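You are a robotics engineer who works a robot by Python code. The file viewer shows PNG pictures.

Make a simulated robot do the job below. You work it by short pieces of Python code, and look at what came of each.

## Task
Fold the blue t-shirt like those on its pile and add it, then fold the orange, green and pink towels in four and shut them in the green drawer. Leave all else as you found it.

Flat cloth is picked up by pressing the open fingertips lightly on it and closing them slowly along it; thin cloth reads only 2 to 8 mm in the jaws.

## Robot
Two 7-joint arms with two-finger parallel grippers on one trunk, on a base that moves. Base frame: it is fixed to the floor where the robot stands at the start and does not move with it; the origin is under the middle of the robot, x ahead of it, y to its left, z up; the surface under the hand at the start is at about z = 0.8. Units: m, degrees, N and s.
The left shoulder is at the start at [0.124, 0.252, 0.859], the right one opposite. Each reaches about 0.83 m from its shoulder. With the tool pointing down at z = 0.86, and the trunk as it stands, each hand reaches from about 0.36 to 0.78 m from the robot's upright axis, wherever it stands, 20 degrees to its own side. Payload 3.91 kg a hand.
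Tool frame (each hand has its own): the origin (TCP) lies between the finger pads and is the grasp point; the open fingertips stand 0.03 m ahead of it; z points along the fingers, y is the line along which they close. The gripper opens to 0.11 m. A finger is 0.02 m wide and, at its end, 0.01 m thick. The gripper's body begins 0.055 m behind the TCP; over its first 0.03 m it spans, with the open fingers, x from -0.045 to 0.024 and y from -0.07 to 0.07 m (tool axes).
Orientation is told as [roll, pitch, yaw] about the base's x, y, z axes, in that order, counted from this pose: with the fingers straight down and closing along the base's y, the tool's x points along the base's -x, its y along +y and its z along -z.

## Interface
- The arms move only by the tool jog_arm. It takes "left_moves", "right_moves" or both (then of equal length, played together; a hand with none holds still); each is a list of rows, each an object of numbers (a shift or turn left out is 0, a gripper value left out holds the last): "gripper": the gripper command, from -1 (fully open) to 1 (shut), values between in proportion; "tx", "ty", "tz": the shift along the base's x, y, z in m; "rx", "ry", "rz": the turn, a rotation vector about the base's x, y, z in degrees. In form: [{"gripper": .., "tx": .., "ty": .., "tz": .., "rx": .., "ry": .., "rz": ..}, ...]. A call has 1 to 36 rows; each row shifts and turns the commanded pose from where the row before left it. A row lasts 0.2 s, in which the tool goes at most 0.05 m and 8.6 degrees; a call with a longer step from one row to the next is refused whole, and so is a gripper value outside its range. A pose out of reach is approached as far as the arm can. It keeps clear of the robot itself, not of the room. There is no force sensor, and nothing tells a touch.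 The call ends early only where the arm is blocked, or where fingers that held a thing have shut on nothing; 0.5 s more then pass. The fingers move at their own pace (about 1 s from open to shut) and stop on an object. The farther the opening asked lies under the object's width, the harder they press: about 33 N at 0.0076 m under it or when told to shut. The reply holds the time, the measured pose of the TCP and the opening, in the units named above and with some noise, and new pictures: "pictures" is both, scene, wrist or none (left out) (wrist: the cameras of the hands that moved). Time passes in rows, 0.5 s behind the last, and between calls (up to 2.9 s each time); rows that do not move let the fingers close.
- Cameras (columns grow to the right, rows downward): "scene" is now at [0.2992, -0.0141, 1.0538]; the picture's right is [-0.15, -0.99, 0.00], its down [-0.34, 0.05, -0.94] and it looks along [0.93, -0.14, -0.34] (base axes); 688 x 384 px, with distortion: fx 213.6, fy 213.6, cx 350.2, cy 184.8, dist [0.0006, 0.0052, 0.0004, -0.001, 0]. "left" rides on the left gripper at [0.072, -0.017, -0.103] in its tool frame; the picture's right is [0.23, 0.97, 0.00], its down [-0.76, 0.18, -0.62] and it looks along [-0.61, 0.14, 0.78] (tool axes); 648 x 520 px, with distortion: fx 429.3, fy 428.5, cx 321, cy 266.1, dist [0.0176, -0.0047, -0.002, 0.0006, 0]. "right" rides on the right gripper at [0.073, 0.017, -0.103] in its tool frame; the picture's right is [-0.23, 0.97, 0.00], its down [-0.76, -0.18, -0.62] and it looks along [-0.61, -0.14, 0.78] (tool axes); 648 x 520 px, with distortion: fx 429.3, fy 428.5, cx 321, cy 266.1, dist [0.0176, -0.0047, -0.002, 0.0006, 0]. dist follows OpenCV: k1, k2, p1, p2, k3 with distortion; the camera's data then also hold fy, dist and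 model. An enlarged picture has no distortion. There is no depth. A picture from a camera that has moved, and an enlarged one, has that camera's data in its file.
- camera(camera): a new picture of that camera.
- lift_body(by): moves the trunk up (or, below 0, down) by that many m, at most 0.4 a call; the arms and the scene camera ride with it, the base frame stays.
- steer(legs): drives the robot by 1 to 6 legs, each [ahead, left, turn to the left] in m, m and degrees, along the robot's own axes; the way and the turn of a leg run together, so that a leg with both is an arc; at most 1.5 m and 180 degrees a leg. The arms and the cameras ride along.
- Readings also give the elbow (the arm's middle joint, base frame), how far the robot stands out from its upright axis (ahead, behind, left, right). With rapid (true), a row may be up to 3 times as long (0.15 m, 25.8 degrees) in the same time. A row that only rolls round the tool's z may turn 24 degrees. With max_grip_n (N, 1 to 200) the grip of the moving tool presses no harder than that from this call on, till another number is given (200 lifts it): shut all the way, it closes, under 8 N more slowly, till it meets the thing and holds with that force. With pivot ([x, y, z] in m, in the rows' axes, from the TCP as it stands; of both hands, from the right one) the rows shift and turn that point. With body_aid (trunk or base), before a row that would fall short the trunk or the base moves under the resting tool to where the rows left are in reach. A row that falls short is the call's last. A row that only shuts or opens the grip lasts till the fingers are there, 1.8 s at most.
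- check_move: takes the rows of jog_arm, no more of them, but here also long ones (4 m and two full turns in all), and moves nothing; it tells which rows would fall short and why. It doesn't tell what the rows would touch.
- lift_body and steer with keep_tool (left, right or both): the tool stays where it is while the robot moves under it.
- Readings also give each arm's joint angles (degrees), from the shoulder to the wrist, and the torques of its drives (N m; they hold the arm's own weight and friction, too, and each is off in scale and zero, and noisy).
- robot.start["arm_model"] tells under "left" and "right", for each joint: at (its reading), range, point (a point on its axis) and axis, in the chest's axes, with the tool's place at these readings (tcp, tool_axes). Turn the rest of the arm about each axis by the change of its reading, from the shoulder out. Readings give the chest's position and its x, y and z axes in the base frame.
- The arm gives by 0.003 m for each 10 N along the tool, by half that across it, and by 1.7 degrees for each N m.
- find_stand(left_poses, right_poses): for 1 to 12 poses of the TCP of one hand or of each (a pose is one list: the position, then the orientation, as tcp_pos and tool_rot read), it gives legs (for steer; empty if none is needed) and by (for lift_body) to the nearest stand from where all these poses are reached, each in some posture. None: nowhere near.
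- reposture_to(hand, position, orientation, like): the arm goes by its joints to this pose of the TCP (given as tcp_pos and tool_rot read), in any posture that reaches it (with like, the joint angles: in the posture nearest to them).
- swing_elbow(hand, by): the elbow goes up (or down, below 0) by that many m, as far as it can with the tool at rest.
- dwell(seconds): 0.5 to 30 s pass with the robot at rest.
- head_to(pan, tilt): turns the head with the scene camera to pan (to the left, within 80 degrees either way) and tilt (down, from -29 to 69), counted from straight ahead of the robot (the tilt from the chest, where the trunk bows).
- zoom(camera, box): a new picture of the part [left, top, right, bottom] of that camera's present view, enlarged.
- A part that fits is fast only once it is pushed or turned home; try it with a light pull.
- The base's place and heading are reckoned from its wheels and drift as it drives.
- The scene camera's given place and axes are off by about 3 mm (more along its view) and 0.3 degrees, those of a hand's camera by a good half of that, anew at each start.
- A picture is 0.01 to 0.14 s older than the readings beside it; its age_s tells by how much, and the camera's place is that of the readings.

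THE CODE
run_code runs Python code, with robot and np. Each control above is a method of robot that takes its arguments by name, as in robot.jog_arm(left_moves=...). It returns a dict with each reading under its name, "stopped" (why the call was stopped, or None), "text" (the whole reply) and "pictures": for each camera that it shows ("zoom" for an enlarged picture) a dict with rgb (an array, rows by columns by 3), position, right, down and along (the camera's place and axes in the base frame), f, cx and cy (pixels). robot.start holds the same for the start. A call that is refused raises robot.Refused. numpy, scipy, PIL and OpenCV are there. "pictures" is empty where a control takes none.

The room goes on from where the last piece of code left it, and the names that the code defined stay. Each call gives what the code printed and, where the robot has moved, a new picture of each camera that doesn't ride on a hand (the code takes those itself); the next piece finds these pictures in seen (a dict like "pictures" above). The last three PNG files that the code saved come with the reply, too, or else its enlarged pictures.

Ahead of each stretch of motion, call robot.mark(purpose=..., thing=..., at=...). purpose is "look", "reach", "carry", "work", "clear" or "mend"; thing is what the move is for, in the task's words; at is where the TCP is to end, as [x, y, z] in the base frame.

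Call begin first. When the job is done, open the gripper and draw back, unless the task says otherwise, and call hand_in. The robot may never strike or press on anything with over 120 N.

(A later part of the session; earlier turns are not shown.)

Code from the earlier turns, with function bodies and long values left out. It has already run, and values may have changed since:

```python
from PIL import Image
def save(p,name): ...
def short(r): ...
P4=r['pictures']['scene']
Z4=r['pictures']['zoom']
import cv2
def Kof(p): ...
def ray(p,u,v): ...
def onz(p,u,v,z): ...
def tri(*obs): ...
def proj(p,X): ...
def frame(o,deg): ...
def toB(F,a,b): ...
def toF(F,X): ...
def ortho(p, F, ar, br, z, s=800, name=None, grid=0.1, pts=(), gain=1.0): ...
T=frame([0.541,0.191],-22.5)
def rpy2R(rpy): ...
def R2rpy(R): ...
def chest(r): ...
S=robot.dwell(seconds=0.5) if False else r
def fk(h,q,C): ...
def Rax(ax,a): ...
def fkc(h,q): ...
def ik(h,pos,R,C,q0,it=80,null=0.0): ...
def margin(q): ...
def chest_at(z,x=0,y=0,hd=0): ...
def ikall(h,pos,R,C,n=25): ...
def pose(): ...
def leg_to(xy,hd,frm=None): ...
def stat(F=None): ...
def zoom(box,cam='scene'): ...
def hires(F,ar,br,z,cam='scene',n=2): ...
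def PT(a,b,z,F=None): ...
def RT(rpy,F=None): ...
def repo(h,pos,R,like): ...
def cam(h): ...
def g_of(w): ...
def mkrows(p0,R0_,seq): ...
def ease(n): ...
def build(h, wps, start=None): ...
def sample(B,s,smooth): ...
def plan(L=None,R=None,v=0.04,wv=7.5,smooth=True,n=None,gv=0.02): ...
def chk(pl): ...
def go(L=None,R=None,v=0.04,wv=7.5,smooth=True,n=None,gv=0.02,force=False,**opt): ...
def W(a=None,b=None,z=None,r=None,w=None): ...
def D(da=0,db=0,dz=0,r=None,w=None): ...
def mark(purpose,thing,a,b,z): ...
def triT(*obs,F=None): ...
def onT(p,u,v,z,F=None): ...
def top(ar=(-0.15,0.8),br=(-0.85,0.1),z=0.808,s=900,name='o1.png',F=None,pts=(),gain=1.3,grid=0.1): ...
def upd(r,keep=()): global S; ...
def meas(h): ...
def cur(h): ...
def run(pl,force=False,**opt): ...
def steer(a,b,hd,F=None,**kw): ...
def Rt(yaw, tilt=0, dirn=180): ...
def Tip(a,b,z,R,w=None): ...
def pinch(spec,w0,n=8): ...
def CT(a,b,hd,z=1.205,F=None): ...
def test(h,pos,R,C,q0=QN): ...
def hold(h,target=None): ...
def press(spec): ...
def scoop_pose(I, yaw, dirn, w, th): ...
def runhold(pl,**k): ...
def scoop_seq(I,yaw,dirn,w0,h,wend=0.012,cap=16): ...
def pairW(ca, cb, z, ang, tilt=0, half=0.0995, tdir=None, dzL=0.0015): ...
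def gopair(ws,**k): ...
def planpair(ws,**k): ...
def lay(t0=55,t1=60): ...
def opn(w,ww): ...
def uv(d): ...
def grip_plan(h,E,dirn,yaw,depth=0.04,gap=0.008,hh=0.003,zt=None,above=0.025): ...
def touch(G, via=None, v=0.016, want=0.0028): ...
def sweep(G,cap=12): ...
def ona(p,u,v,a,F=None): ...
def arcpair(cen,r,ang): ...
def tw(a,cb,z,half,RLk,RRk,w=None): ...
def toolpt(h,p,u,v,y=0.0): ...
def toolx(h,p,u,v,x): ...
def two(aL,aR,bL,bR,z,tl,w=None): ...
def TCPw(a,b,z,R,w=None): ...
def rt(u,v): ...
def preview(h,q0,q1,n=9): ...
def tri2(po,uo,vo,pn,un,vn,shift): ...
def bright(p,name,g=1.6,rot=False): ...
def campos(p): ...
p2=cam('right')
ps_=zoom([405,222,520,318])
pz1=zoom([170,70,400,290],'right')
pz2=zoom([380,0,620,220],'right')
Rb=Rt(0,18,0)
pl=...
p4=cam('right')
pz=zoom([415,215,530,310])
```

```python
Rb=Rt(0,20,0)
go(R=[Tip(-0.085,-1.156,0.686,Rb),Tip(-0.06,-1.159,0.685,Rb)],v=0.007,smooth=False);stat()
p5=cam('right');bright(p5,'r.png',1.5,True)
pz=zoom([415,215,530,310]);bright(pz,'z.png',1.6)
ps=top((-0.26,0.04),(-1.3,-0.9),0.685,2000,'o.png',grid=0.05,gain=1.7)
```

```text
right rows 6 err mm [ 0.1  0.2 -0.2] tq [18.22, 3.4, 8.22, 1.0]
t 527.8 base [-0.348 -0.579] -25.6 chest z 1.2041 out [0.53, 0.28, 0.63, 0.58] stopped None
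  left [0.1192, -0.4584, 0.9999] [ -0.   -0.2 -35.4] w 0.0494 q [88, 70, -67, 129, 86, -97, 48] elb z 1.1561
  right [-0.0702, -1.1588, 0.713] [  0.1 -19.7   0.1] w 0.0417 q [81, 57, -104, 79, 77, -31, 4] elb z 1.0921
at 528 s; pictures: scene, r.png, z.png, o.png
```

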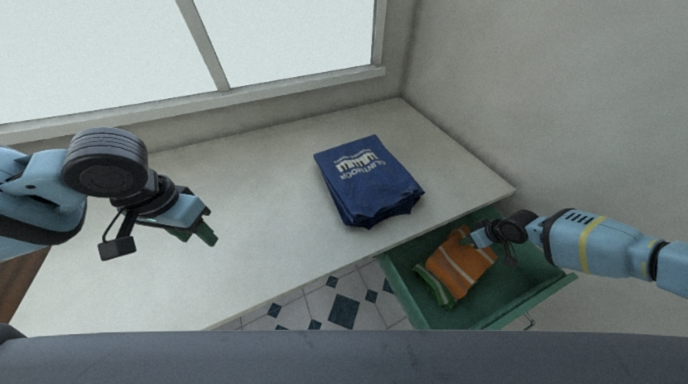

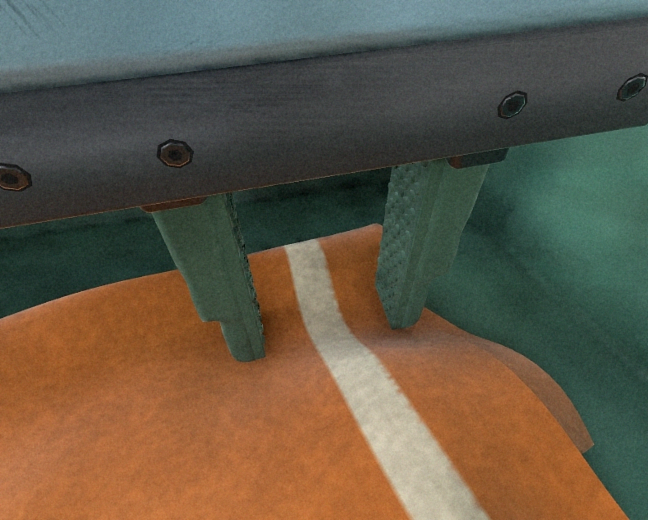

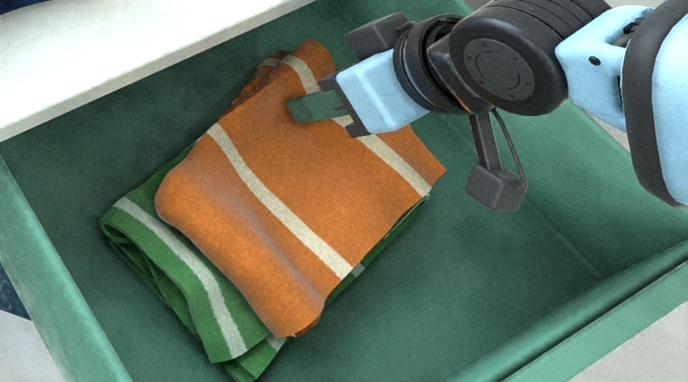

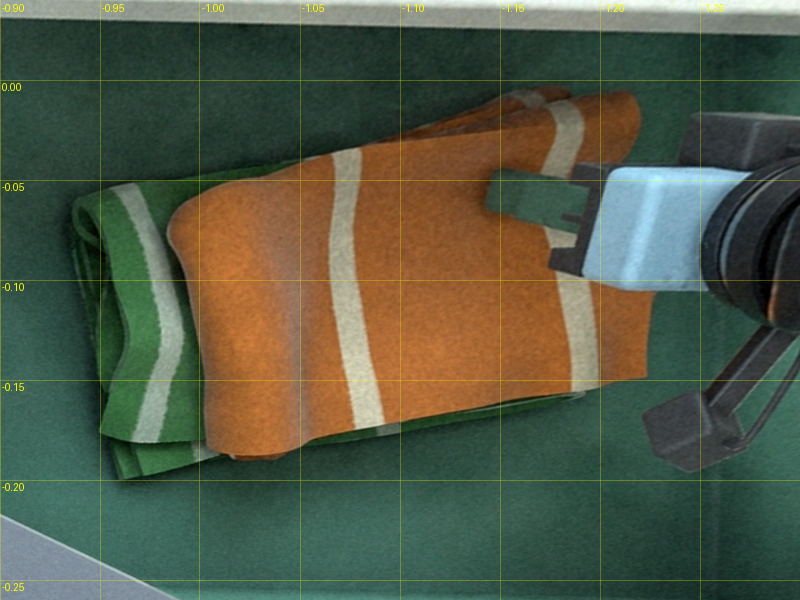

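```python
mark('mend','orange towel',-0.105,-1.153,0.715)
go(R=[Tip(-0.096,-1.153,0.686,Rb)],v=0.01);
mark('clear','orange towel',-0.10,-0.90,1.0)
go(R=[Tip(-0.108,-1.15,0.73,Rt(0,16,0)),Tip(-0.15,-1.12,0.84,Rt(0,8,0))],v=0.035);stat()
p5=cam('right');bright(p5,'r.png',1.5,True)
pz=zoom([405,222,520,318]);bright(pz,'z.png',1.6)
ps=top((-0.26,0.04),(-1.3,-0.9),0.685,2000,'o.png',grid=0.05,gain=1.7)
```

```text
right rows 5 err mm [-0.1 -0.6  0.2] tq [14.46, 4.1, 7.25, 1.57]
right rows 6 err mm [ 0.2  0.9 -0.5] tq [13.19, 1.99, 9.41, 2.18]
t 530.9 base [-0.348 -0.579] -25.6 chest z 1.2029 out [0.45, 0.28, 0.63, 0.64] stopped None
  left [0.1194, -0.4583, 0.9998] [ -0.   -0.2 -35.4] w 0.0494 q [88, 70, -66, 129, 86, -97, 48] elb z 1.1551
  right [-0.154, -1.1191, 0.8692] [ 0.1 -7.9 -0.1] w 0.0417 q [96, 77, -100, 114, 75, -63, 14] elb z 1.1669
at 531 s; pictures: scene, r.png, z.png, o.png
```

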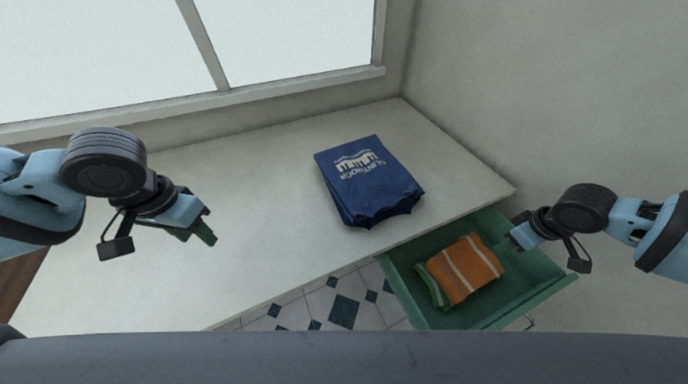

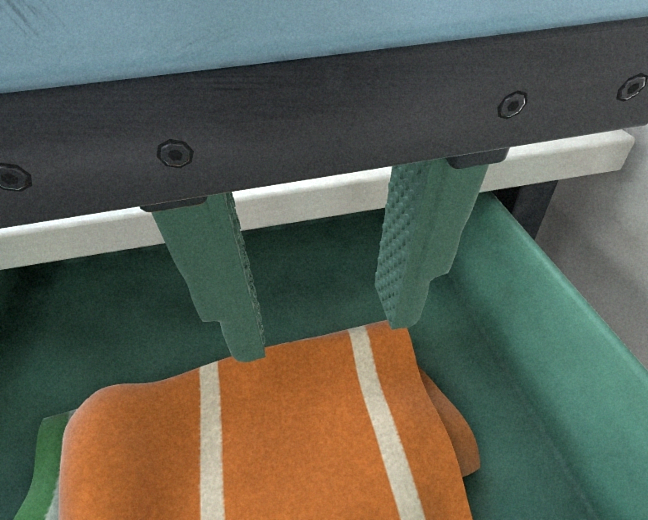

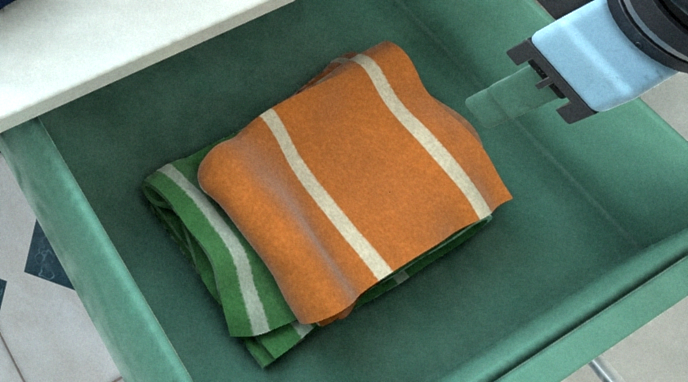

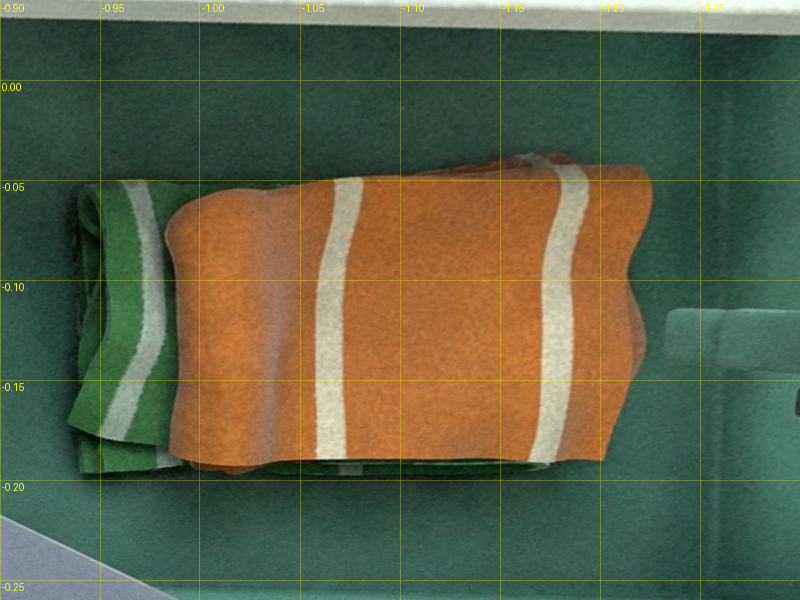

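```python
pz=zoom([408,255,468,318]);bright(pz,'z.png',2.6)
pz=zoom([410,258,445,292]);bright(pz,'z2.png',3.0)
```

```text
at 531 s; pictures: z.png, z2.png
```

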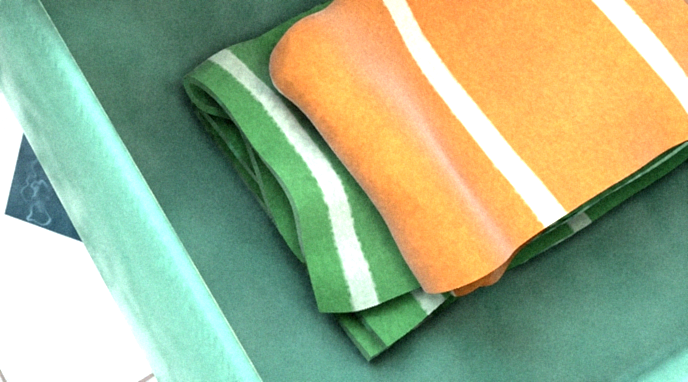

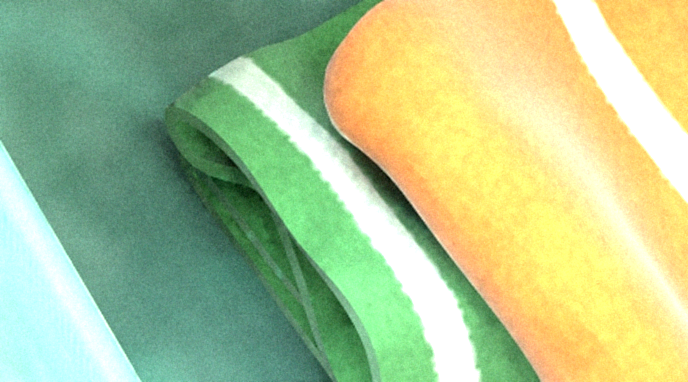

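```python
mark('clear','orange towel',-0.10,-0.94,1.06)
go(R=[W(-0.125,-1.03,0.98,[0,0,-12]),W(-0.10,-0.94,1.06,[0,0,-25])],v=0.045)
mark('look','pink towel',-0.10,-0.94,1.06)
r=upd(robot.head_to(pan=75,tilt=35));stat()
p=cam('scene');save(p,'s.png')
```

```text
right rows 7 err mm [-0.1 -0.4  0.2] tq [16.6, -1.12, 9.11, -0.85]
t 534.6 base [-0.348 -0.579] -25.6 chest z 1.2039 out [0.43, 0.28, 0.63, 0.57] stopped None
  left [0.1193, -0.4583, 1.0] [ -0.   -0.2 -35.4] w 0.0494 q [88, 70, -66, 129, 86, -97, 48] elb z 1.156
  right [-0.0999, -0.9405, 1.0598] [  0.2   0.1 -24.9] w 0.0417 q [117, 54, -88, 127, 98, -93, 73] elb z 1.2269
at 535 s; pictures: scene, s.png
```

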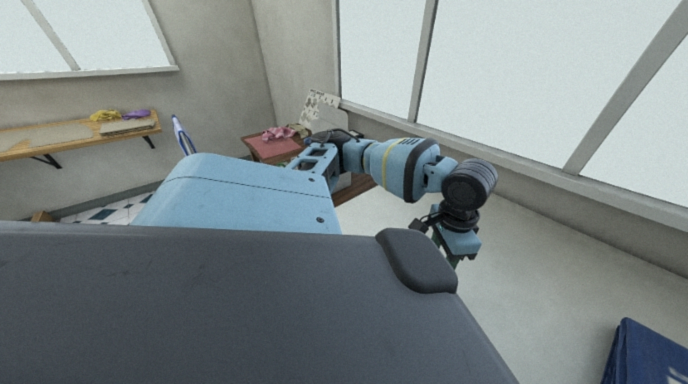

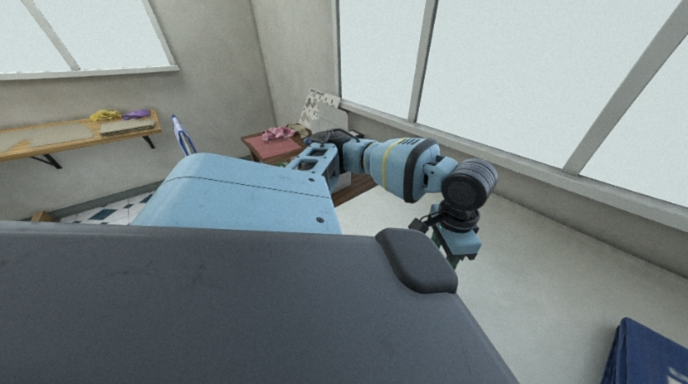

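```python
pA=zoom([225,85,385,175]);bright(pA,'z.png',1.2)
pB=zoom([245,115,315,155]);bright(pB,'z2.png',1.2)
print(campos(p))
for u,v in ((280,134),(241,138),(258,163)): print([onT(p,u,v,z) for z in (0.76,0.8)])
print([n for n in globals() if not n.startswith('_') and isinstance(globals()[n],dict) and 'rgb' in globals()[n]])
import glob;print(sorted(glob.glob('*.png'))[:80])
```

```text
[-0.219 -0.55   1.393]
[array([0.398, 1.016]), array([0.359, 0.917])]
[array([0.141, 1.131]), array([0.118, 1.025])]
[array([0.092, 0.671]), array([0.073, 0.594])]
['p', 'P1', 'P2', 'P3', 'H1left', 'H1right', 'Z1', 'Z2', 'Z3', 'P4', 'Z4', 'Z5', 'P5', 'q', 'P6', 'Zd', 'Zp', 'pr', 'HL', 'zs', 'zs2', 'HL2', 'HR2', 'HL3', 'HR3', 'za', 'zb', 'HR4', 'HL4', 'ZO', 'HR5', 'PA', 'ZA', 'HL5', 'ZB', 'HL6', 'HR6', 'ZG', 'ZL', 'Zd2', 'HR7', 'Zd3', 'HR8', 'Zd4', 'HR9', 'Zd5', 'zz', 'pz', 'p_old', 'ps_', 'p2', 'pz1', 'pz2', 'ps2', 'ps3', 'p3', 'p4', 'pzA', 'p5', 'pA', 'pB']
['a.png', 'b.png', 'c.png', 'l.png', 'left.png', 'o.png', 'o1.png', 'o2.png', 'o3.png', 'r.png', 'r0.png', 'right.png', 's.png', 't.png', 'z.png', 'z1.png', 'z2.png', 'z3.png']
at 535 s; pictures: z.png, z2.png
```

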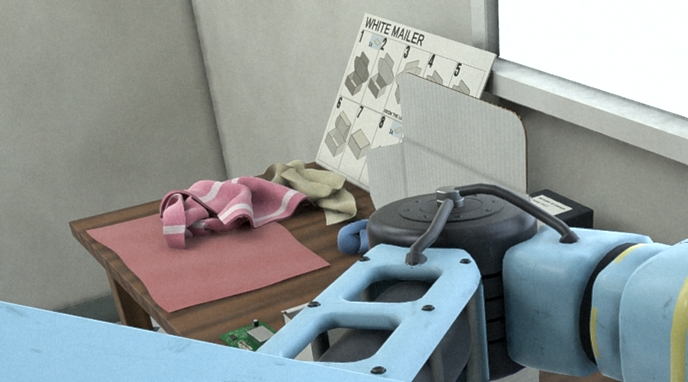

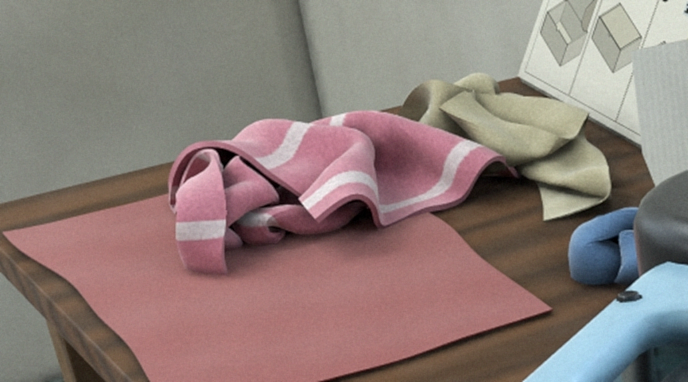

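```python
ims=[]
for n in ('P1','P2','P3','P4','P5','P6'):
    q=globals()[n];print(n,campos(q),np.round(q['along'],2),q['rgb'].shape)
    ims.append(cv2.resize(np.asarray(q['rgb']).astype(np.uint8),(688,384)))
Image.fromarray(np.vstack([np.hstack(ims[0:2]),np.hstack(ims[2:4]),np.hstack(ims[4:6])])).save('o.png')
ims=[]
for n in ('Z1','Z2','Z3','Z4','Z5','Zp'):
    q=globals()[n];print(n,campos(q),q['rgb'].shape)
    ims.append(cv2.resize(np.asarray(q['rgb']).astype(np.uint8),(688,384)))
Image.fromarray(np.vstack([np.hstack(ims[0:2]),np.hstack(ims[2:4]),np.hstack(ims[4:6])])).save('o2.png')
```

```text
P1 [-0.144 -0.29   1.052] [ 0.9  -0.22 -0.36] (384, 688, 3)
P2 [-0.262 -0.339  1.417] [ 0.9  -0.22 -0.36] (384, 688, 3)
P3 [-0.274 -0.378  1.385] [ 0.57 -0.48 -0.67] (384, 688, 3)
P4 [-0.334 -0.265  1.403] [ 0.5   0.71 -0.5 ] (384, 688, 3)
P5 [-0.304 -0.432  1.419] [ 0.16 -0.93 -0.34] (384, 688, 3)
P6 [-0.361 -0.43   1.377] [ 0.62 -0.25 -0.74] (384, 688, 3)
Z1 [-0.274 -0.378  1.385] (382, 688, 3)
Z2 [-0.274 -0.378  1.385] (382, 688, 3)
Z3 [ 0.006 -0.665  1.399] (520, 648, 3)
Z4 [-0.334 -0.265  1.403] (382, 688, 3)
Z5 [-0.334 -0.265  1.403] (382, 688, 3)
Zp [-0.361 -0.43   1.377] (382, 688, 3)
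at 535 s; pictures: o.png, o2.png
```

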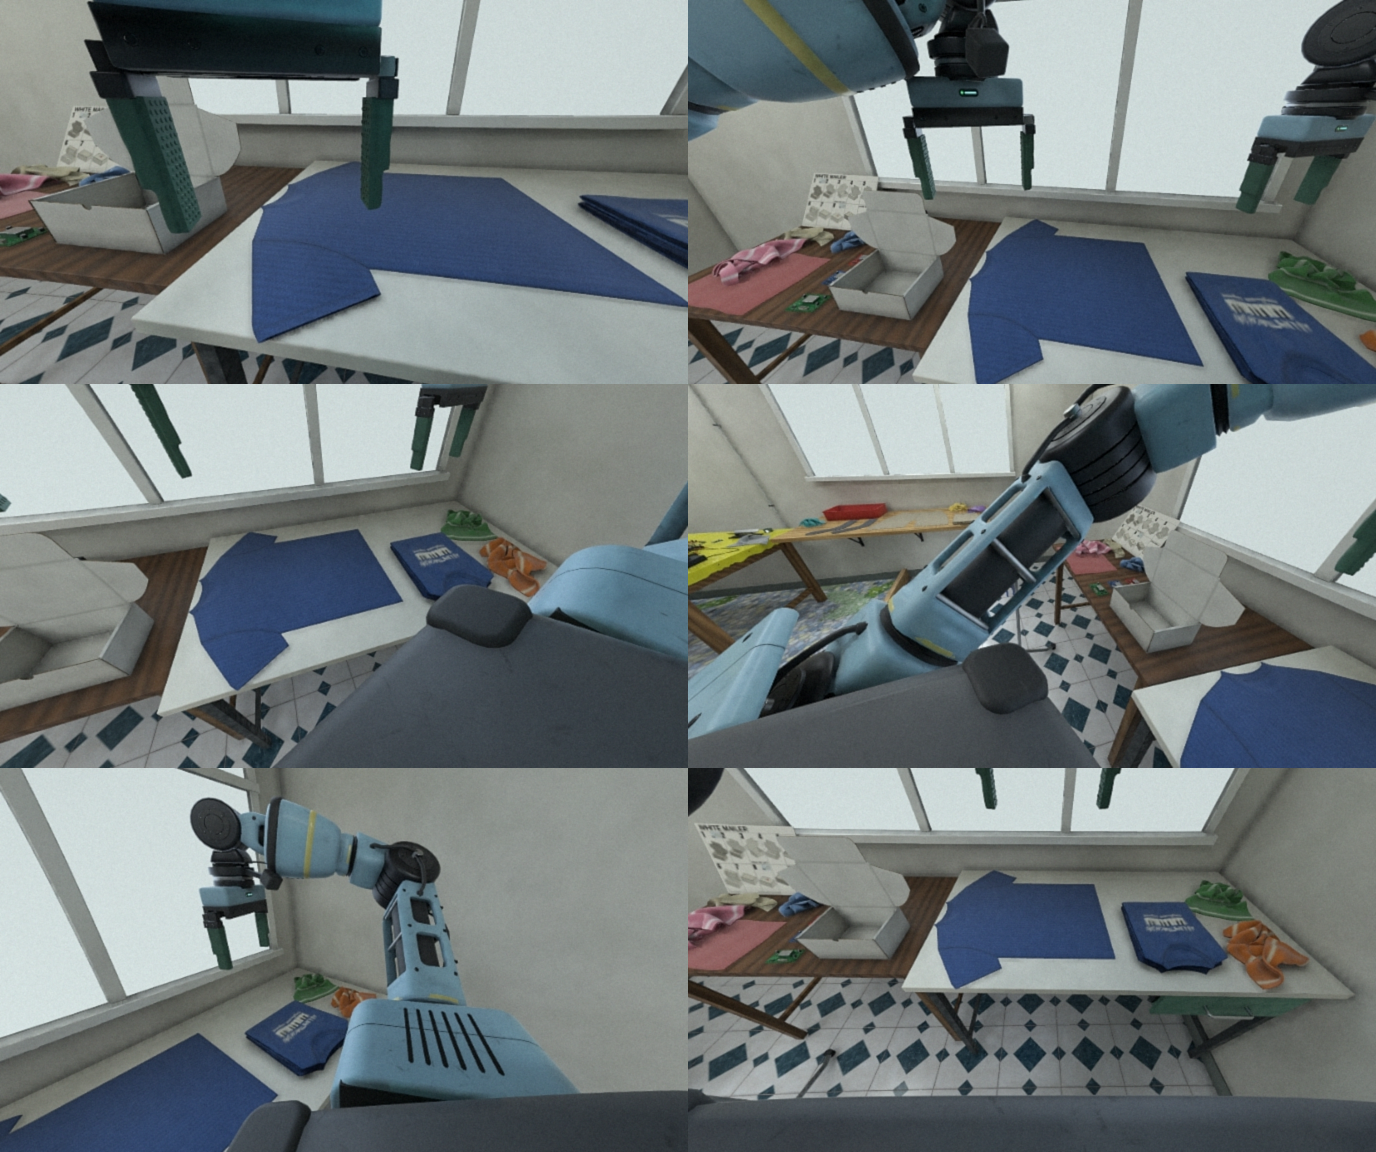

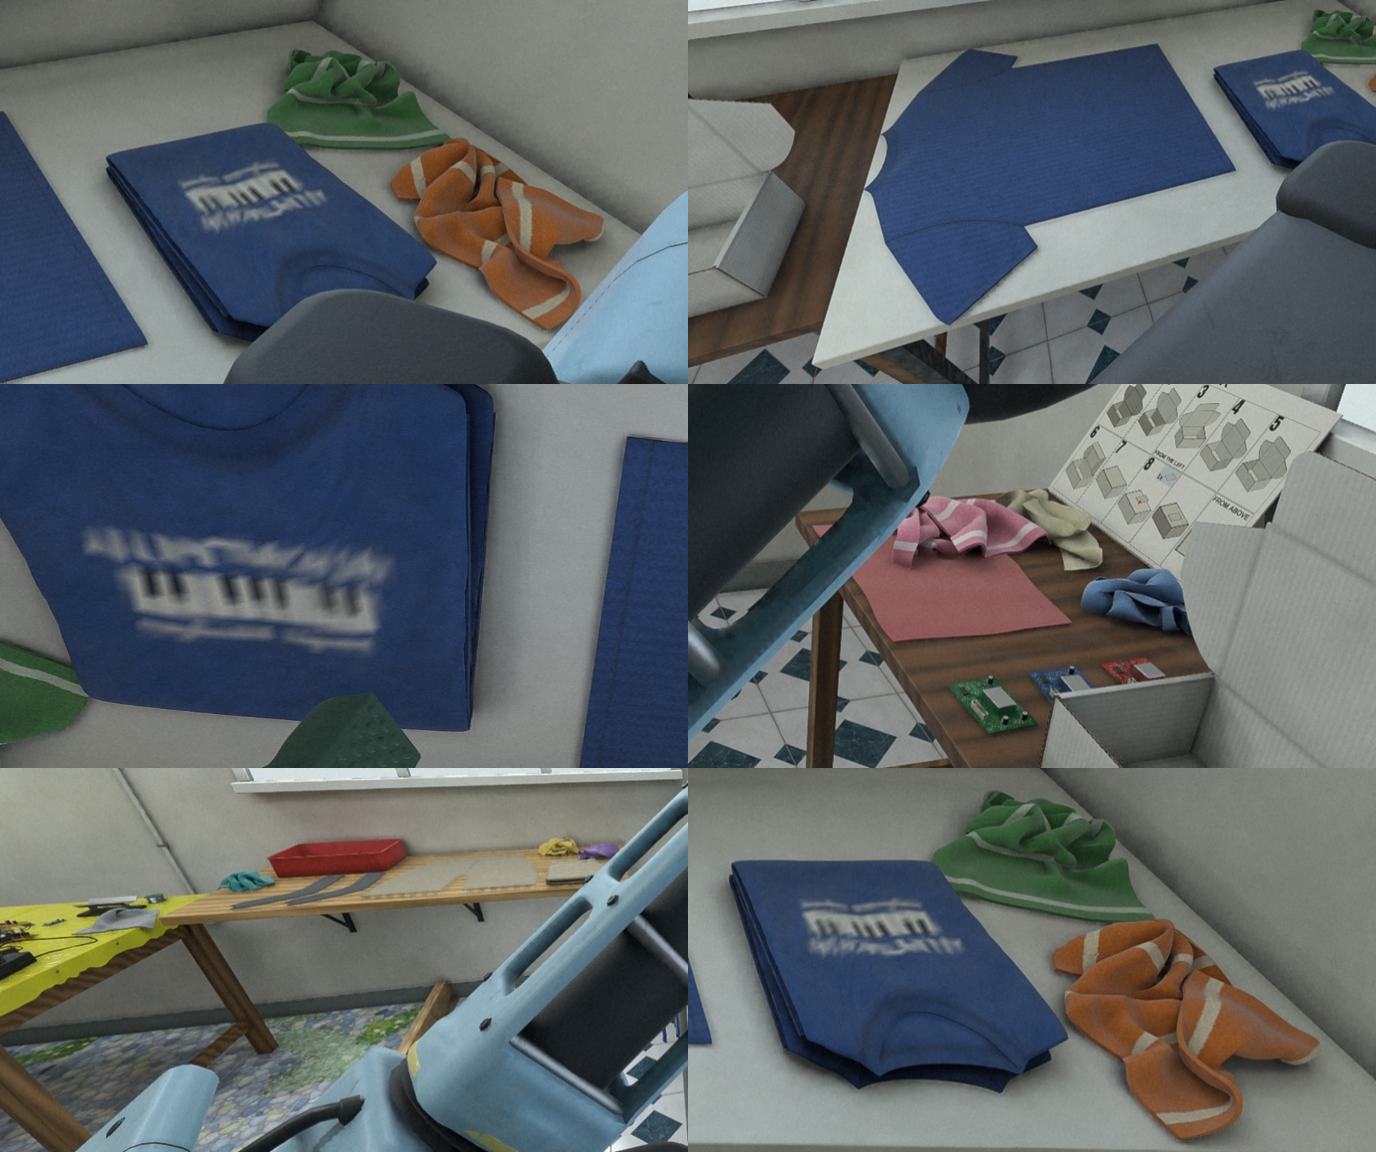

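```python
pC=zoom([140,95,240,165]);bright(pC,'z.png',1.2)
print('pink corner',triT((Z4,957-688,546-384),(pB,316,217)))
print('mat near right',triT((Z4,1071-688,623-384),(pB,551,311)))
print('mat near left',triT((Z4,896-688,640-384),(pA,168,312)))
print('pink strip end',triT((Z4,912-688,567-384),(pB,225,273)))
print('pink far corner',triT((Z4,1050-688,541-384),(pB,518,174)))
for u,v in ((174,114),(190,152)): print([ona(p,u,v,a) for a in (-0.165,-0.12)],[ (onT(p,u,v,z)) for z in (0.8,0.9,1.0)])
save(P4,'o.png')
```

```text
pink corner ([0.4193, 1.1598, 0.67], [0.008, 0.008])
mat near right ([0.4823, 0.8589, 0.666], [0.0091, 0.0091])
mat near left ([0.1768, 0.8509, 0.679], [0.0095, 0.0095])
pink strip end ([0.3138, 1.1171, 0.6598], [0.01, 0.01])
pink far corner ([0.6352, 1.191, 0.6447], [0.0087, 0.0087])
[array([-0.165,  1.743,  0.856]), array([-0.12 ,  3.644,  0.411])] [array([-0.159,  1.983]), array([-0.169,  1.556]), array([-0.179,  1.129])]
[array([-0.165,  2.563,  0.203]), array([-0.12 ,  5.144, -0.784])] [array([-0.192,  1.001]), array([-0.197,  0.74 ]), array([-0.201,  0.478])]
at 535 s; pictures: z.png, o.png
```

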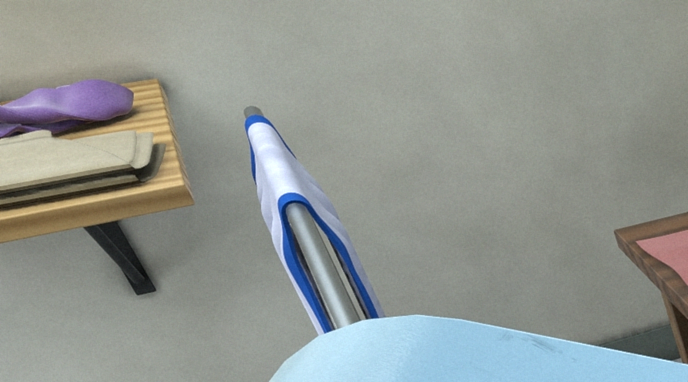

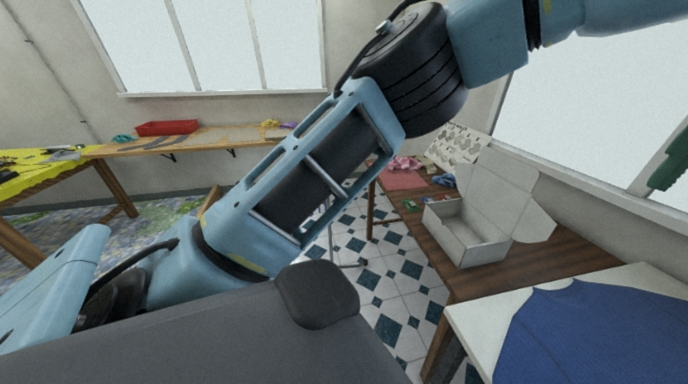

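```python
mark('reach','pink towel',0.33,1.0,0.8)
r=upd(robot.head_to(pan=15,tilt=42))
r=steer(-0.33,0.15,35);stat()
PK1=cam('scene');save(PK1,'s.png')
```

```text
t 543.6 base [-0.332  0.146] 34.7 chest z 1.204 out [0.43, 0.28, 0.63, 0.57] stopped None
  left [-0.2043, 0.6129, 1.0] [-0.  -0.2 24.6] w 0.0494 q [88, 70, -66, 129, 86, -97, 48] elb z 1.1561
  right [0.1032, 0.1816, 1.0598] [ 0.2  0.2 35.1] w 0.0417 q [117, 54, -88, 127, 98, -93, 73] elb z 1.227
   ['cut short: leg 1']
at 544 s; pictures: scene, s.png
```

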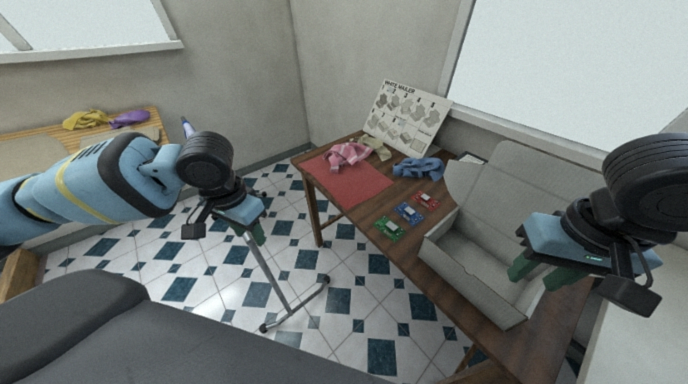

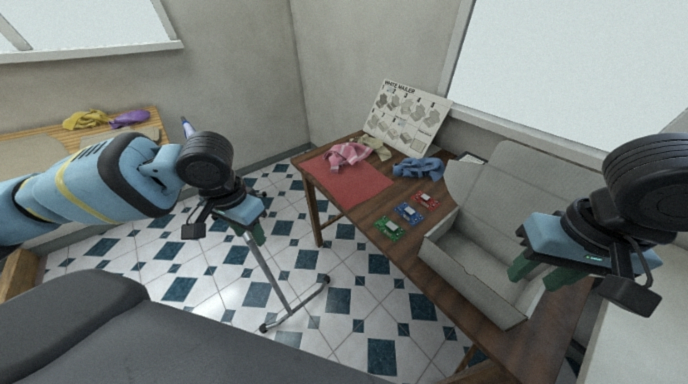

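```python
print(r['text'][:1500])
pD=zoom([285,115,425,215]);bright(pD,'z.png',1.2)
pE=zoom([315,128,395,178]);bright(pE,'z2.png',1.2)
print(campos(PK1))
```

```text
clock: 543.6
left_tcp_pos: [0.5868, 0.8354, 1.0]
left_tool_rot: [0.0, -0.2, 2.1]
left_grip_width: 0.0494
left_joint angles: [88.0, 69.9, -66.5, 129.2, 85.8, -96.6, 47.6]
left_joint torques: [11.32, 2.57, 6.08, 0.8, -0.02, -0.11, 0.08]
left_elbow: [0.3509, 1.0332, 1.1561]
right_tcp_pos: [0.7059, 0.3193, 1.0598]
right_tool_rot: [0.2, 0.2, 12.6]
right_grip_width: 0.0417
right_joint angles: [117.3, 53.6, -88.2, 126.9, 98.4, -93.4, 73.0]
right_joint torques: [16.77, -0.47, 9.04, -0.57, 0.03, 0.16, 0.06]
right_elbow: [0.6528, 0.016, 1.227]
trunk travel left (down, up): [-0.454, 0.06]
robot x, y, heading: [0.2904, 0.4524, 12.2]
stands out: [0.43, 0.28, 0.63, 0.57]
chest position: [0.316, 0.4575, 1.204]
chest axes: [[0.9196, 0.1948, -0.3411], [-0.2071, 0.9783, 0.0003], [0.3337, 0.0704, 0.94]]
head pan, tilt: [15.0, 42.0]
cut short: leg 1
[-0.211  0.254  1.383]
at 544 s; pictures: z.png, z2.png
```

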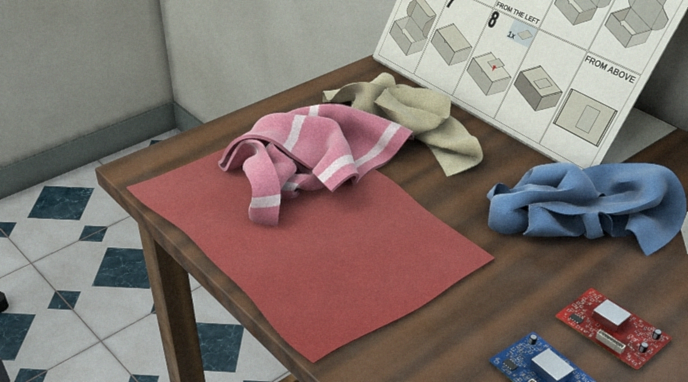

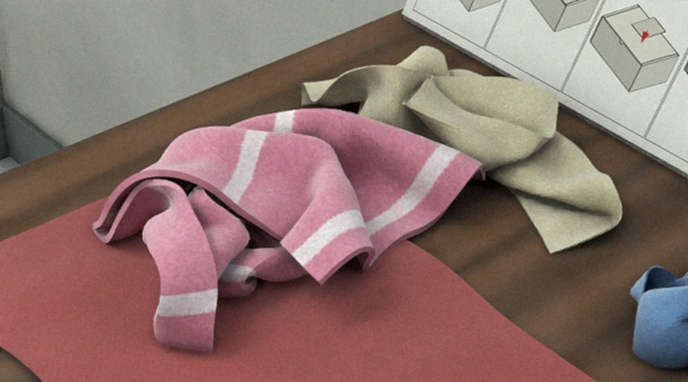

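```python
print('pink corner',triT((Z4,957-688,546-384),(pB,316,217),(pE,322,281)))
print('mat near right',triT((Z4,1071-688,623-384),(pB,551,311),(pD,495,259)))
print('mat near left',triT((Z4,896-688,640-384),(pA,168,312),(pD,312,363)))
print('mat far left',triT((pB,3,234),(pD,127,187)))
print('table corner',triT((pA,69,222),(pD,96,168)))
print('pink strip end',triT((Z4,912-688,567-384),(pB,225,273),(pE,212,351)))
print('pink far corner',triT((Z4,1050-688,541-384),(pB,518,174),(pE,484,165)))
print('rail far end',triT((pC,252,112),(PK1,183,118)))
for u,v in ((263,330),(325,279),(319,247)): print('floor',onT(PK1,u,v,0.03))
print('table front',[onT(PK1,u,v,0.73) for u,v in ((291,159),(400,268),(480,345))])
pF=zoom([170,100,340,345]);bright(pF,'z.png',1.2)
save(cam('left'),'l.png')
```

```text
pink corner ([0.2781, 0.8307, 0.8218], [0.0318, 0.0206, 0.0117])
mat near right ([0.364, 0.6536, 0.7843], [0.0278, 0.0179, 0.0104])
mat near left ([0.1153, 0.6698, 0.7818], [0.0237, 0.0149, 0.0092])
mat far left ([0.1379, 1.0409, 0.7771], [0.0019, 0.0019])
table corner ([0.1296, 1.1047, 0.7758], [0.0022, 0.0022])
pink strip end ([0.2176, 0.857, 0.7849], [0.0273, 0.0169, 0.0108])
pink far corner ([0.4693, 0.8892, 0.7875], [0.0318, 0.019, 0.0136])
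rail far end ([-0.1751, 1.8043, 0.8323], [0.0019, 0.0019])
floor [-0.349  0.814]
floor [0.064 0.822]
floor [0.165 1.037]
table front [array([0.156, 1.164]), array([0.124, 0.401]), array([0.119, 0.143])]
at 544 s; pictures: z.png, l.png
```

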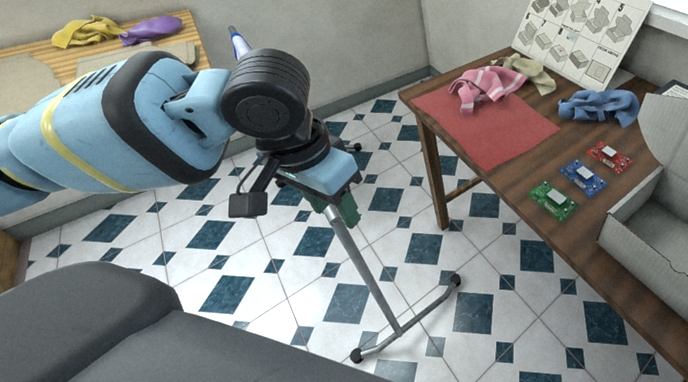

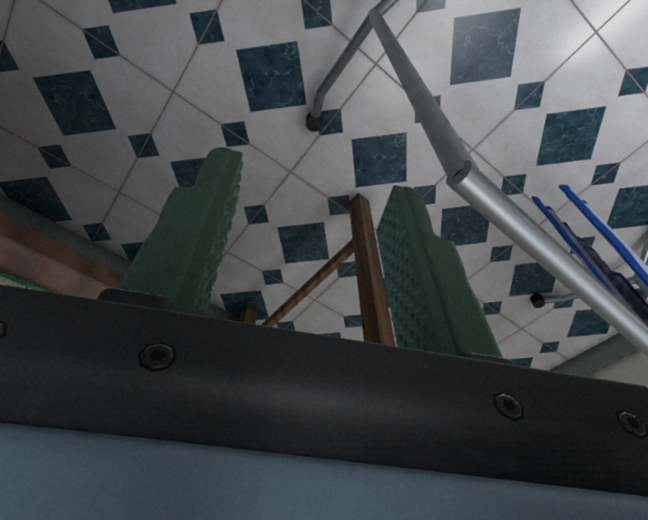

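```python
for nm,u,v,z in (('C2',322,281,0.80),('C1',212,351,0.778),('C3',484,165,0.79)): print(nm,onT(pE,u,v,z))
mark('reach','pink towel',0.27,0.82,0.83)
go(R=[D(-0.02,-0.02,0.16)],v=0.048)
r=steer(-0.13,0.39,22);stat();print(r['text'][-120:])
PK2=cam('scene');save(PK2,'s.png')
uvp=proj(PK2,PT(0.33,0.92,0.8)[None])[0];print(uvp)
pE2=zoom([uvp[0]-65,uvp[1]-40,uvp[0]+65,uvp[1]+45]);bright(pE2,'z.png',1.2)
HLp=cam('left');bright(HLp,'l.png',1.3,True)
```

```text
C2 [0.306 0.845]
C1 [0.231 0.857]
C3 [0.481 0.882]
right rows 5 err mm [-0.6  0.1  0.7] tq [15.92, -2.31, 7.4, -3.02]
t 547.6 base [-0.123  0.389] 21.4 chest z 1.204 out [0.42, 0.28, 0.63, 0.56] stopped None
  left [0.1047, 0.8164, 0.9994] [-0.  -0.2 11.4] w 0.0494 q [88, 70, -67, 129, 86, -97, 48] elb z 1.156
  right [0.2823, 0.3113, 1.2196] [ 0.   0.1 21.7] w 0.0417 q [138, 51, -82, 120, 121, -106, 74] elb z 1.308
hest axes: [[0.9399, -0.0198, -0.341], [0.021, 0.9998, -0.0003], [0.3409, -0.0069, 0.9401]]
head pan, tilt: [15.0, 42.0]
[301.112 208.35 ]
at 548 s; pictures: scene, s.png, z.png, l.png
```

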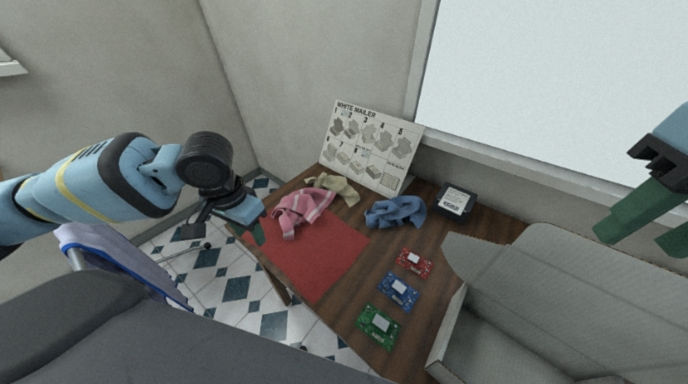

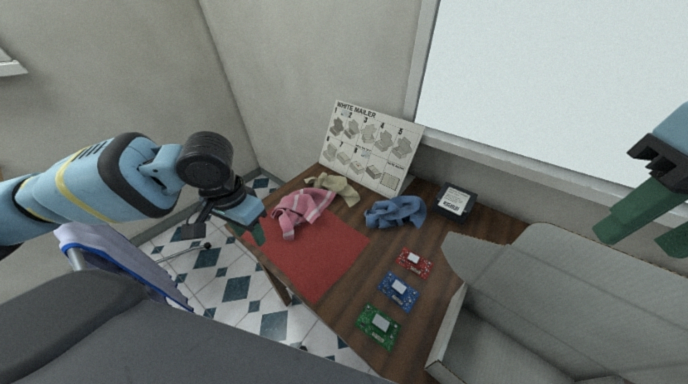

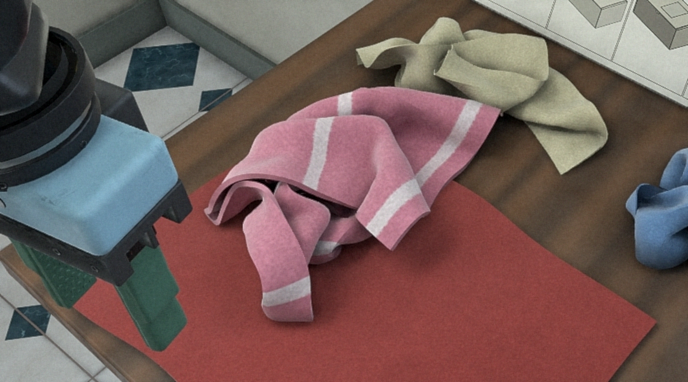

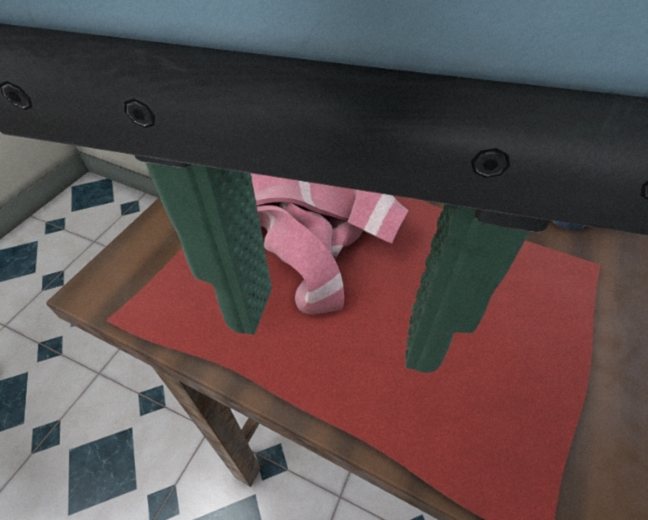

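```python
ZL1=zoom([215,270,415,360],'left');bright(ZL1,'z1.png',1.3)
ZS1=zoom([290,195,335,235]);bright(ZS1,'z2.png',1.3)
f=lambda u,v:(648-u,520-v)
print('C2',triT((pE2,391,250),(HLp,*f(392,243))))
print('ridge end',triT((pE2,430,209),(HLp,*f(409,210))))
print('long edge kink',triT((pE2,357,215),(HLp,*f(348,221))))
print('C1',triT((pE2,313,321),(HLp,*f(344,307))))
print('mat corner',triT((pE2,656,321),(HLp,*f(600,265))))
print('mat corner2',triT((PK2,241,238),(HLp,*f(108,321))))
top((0.08,0.62),(0.6,1.15),0.778,1500,'o.png',grid=0.05,gain=1.2);
```

```text
C2 ([0.3011, 0.8404, 0.7947], [0.0031, 0.0031])
ridge end ([0.3444, 0.8389, 0.8007], [0.0039, 0.0039])
long edge kink ([0.3139, 0.8905, 0.7889], [0.0022, 0.0022])
C1 ([0.2325, 0.8587, 0.7685], [0.0026, 0.0026])
mat corner ([0.3805, 0.6522, 0.7708], [0.0038, 0.0038])
mat corner2 ([0.1678, 1.1498, 0.6173], [0.0064, 0.0064])
at 548 s; pictures: z1.png, z2.png, o.png
```

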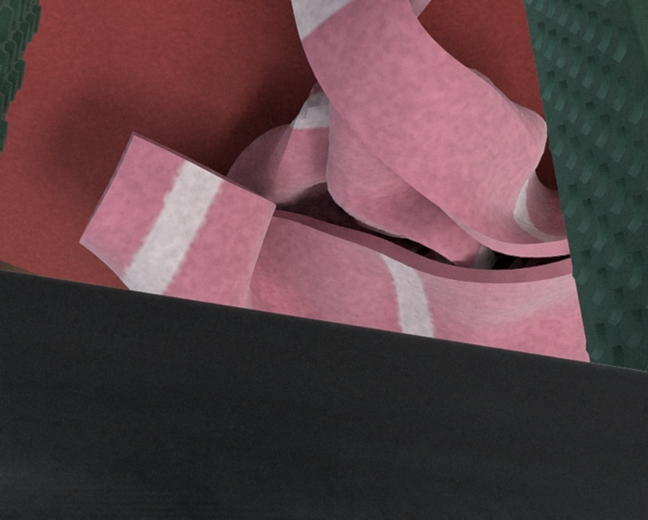

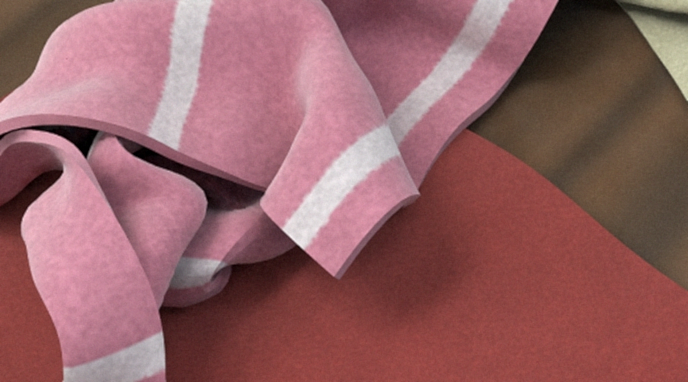

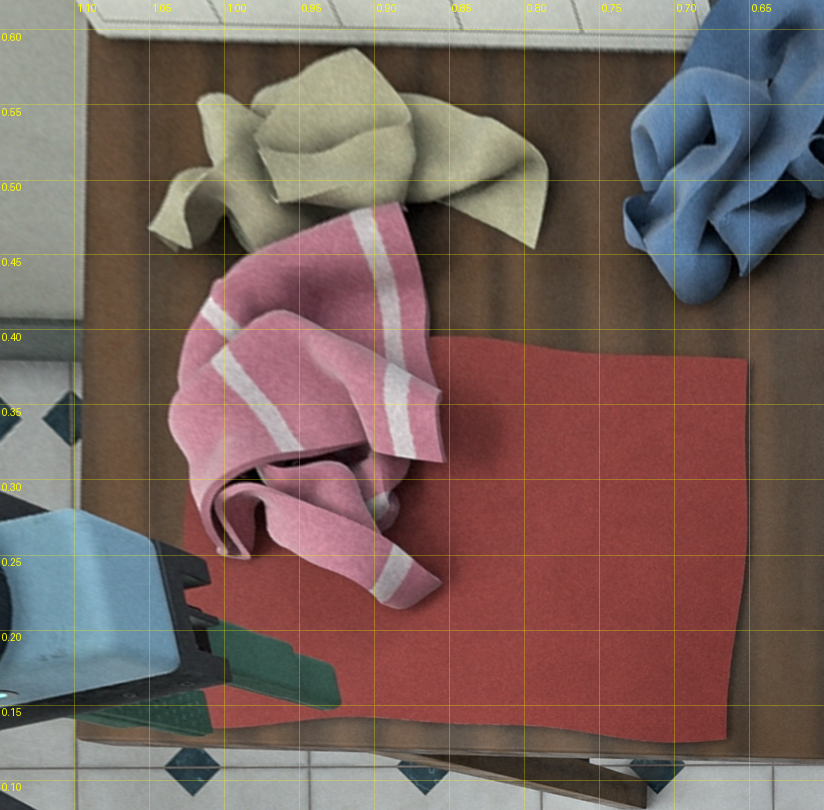

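```python
print([ (j['range']) for j in robot.start['arm_model']['left']['joints']] if 'joints' in robot.start['arm_model']['left'] else robot.start['arm_model']['left'])
C2=np.array([0.3011,0.8404,0.7955])
def pinchplan(hd,yaw,tl=50,back=0.07,w=0.036,dep=0.034):
    R=Rt(yaw,tl,hd);g=C2[:2]+uv(42)*dep;u=uv(hd)
    pre=Tip(g[0]-u[0]*back,g[1]-u[1]*back,C2[2]+0.022,R,w)
    fin=Tip(g[0],g[1],C2[2]+0.002,R,w)
    return R,pre,fin
for hd,yaw in ((22,112),(30,120),(38,-52)):
    R,pre,fin=pinchplan(hd,yaw)
    print(hd,yaw,chk(plan(L=[Tip(0.18,0.80,0.90,Rt((yaw+11)/2,22,hd)),pre,fin])))
```

```text
{'at': [168.57, 6.37, -71.15, 79.66, -56.06, 115.1, -93.3], 'range': [[-66.0, 170.0], [-23.0, 147.0], [-147.0, 147.0], [2.0, 144.0], [-164.0, 164.0], [-115.0, 115.0], [-172.0, 172.0]], 'point': [[0.02, 0.182, 0.0], [0.02, 0.252, 0.0], [0.0397, 0.2631, 0.0973], [0.0766, 0.2607, 0.3292], [0.0589, 0.1801, 0.3904], [0.0055, -0.009, 0.4612], [0.0432, -0.0089, 0.4212]], 'axis': [[0.0, -1.0, 0.0], [-0.9802, 0.0, 0.1981], [-0.1969, -0.111, -0.9741], [0.9347, -0.3212, -0.1523], [0.2558, 0.9053, -0.3392], [0.7266, 0.0514, 0.6851], [-0.6859, -0.0022, 0.7277]], 'slides': [False, False, False, False, False, False, False], 'tcp': [0.1358, -0.0086, 0.323], 'tool_axes': [[-0.7277, 0.0061, -0.6859], [0.003, 1.0, 0.0058], [0.6859, 0.0022, -0.7277]]}
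22 112 every row is in reach
30 120 every row is in reach
38 -52 every row is in reach
at 548 s; pictures: scene
```

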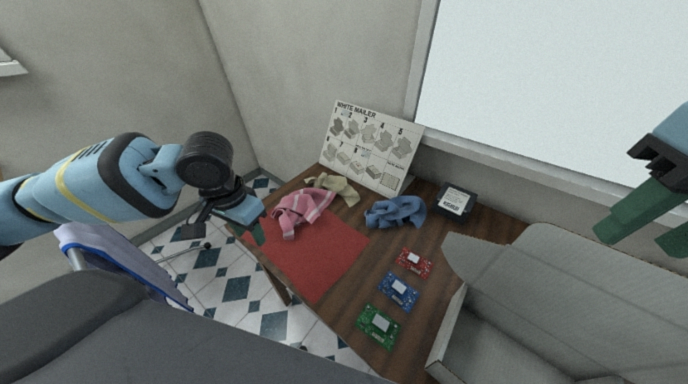

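```python
R,pre,fin=pinchplan(25,115)
pl=plan(L=[Tip(0.17,0.805,0.91,Rt(65,24,25),0.042),pre],v=0.04)
C=chest(S);q=np.array(S['left_joint angles'])
for P,Rr,w in pl['left'][1]:
    q,e=ik('left',P,Rr,C,q);pp,RR,pts=fk('left',q,C)
print(q.round(0),e,[np.r_[toF(T,x),x[2]].round(2).tolist() for x in pts[3:]])
mark('reach','pink towel',*fin['p'])
run(pl);stat()
HLq=cam('left');bright(HLq,'l.png',1.3)
pS=zoom([265,180,355,260]);bright(pS,'z.png',1.2)
```

```text
[ 53.  54. -66. 116.   2. -63. 167.] 8.485341657704457e-07 [[-0.15, 0.92, 1.02], [-0.06, 0.89, 0.99], [0.11, 0.76, 0.96], [0.15, 0.78, 0.92]]
left rows 17 err mm [-0.2 -0.4  0.3] tq [11.05, 5.46, 5.71, 4.93]
t 551.4 base [-0.123  0.389] 21.4 chest z 1.2039 out [0.54, 0.28, 0.58, 0.56] stopped None
  left [0.2419, 0.8234, 0.8371] [-50.    0.  115.1] w 0.0374 q [48, 52, -60, 116, 2, -64, 163] elb z 1.0058
  right [0.2819, 0.3112, 1.2198] [-0.1  0.1 21.7] w 0.0417 q [138, 51, -82, 120, 121, -106, 74] elb z 1.308
at 551 s; pictures: scene, l.png, z.png
```

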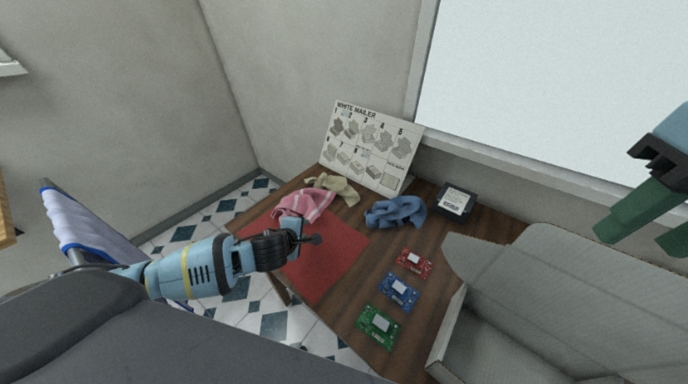

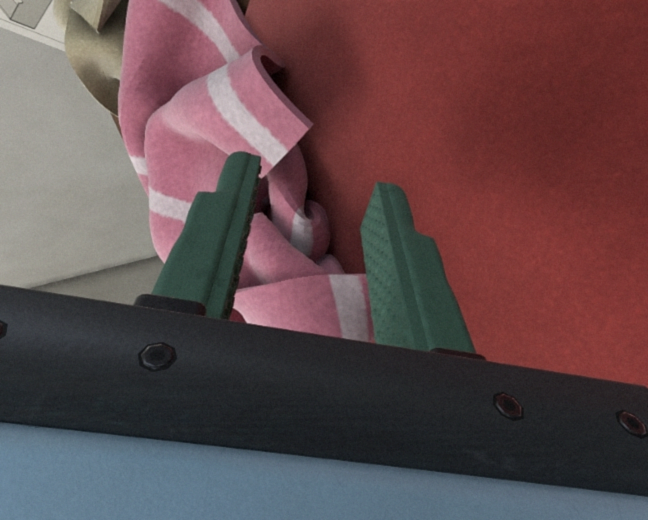

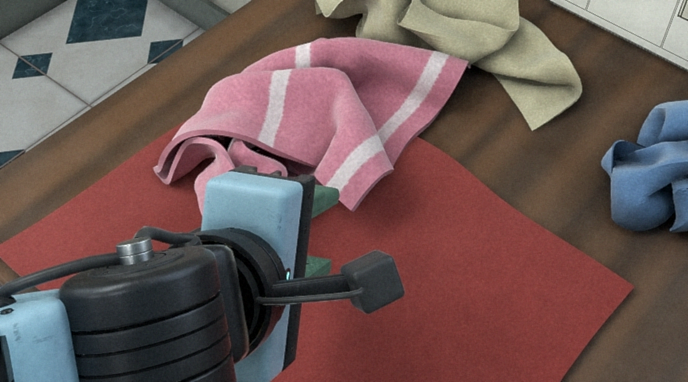

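```python
print('C2',triT((HLq,312,124),(HLp,*f(392,243))),triT((HLq,312,124),(pS,353,210)))
print('ridge',triT((HLq,256,47),(HLp,*f(409,210))),triT((HLq,256,47),(pS,393,169)))
print('kink',triT((HLq,260,178),(HLp,*f(348,221))))
print('mat z via C1 stripe', triT((HLq,330,275),(HLp,*f(340,274))))
print('under-corner',triT((HLq,312,210),(HLp,*f(337,250))))
```

```text
C2 ([0.2953, 0.8381, 0.7978], [0.0002, 0.0002]) ([0.3104, 0.8536, 0.7797], [0.0023, 0.0023])
ridge ([0.3327, 0.8354, 0.8068], [0.0005, 0.0005]) ([0.3527, 0.8507, 0.7886], [0.0019, 0.0019])
kink ([0.3038, 0.886, 0.7977], [0.0, 0.0])
mat z via C1 stripe ([0.2404, 0.8669, 0.8028], [0.0014, 0.0014])
under-corner ([0.2814, 0.8873, 0.7772], [0.0001, 0.0001])
at 551 s; pictures: none, as the robot has not moved
```

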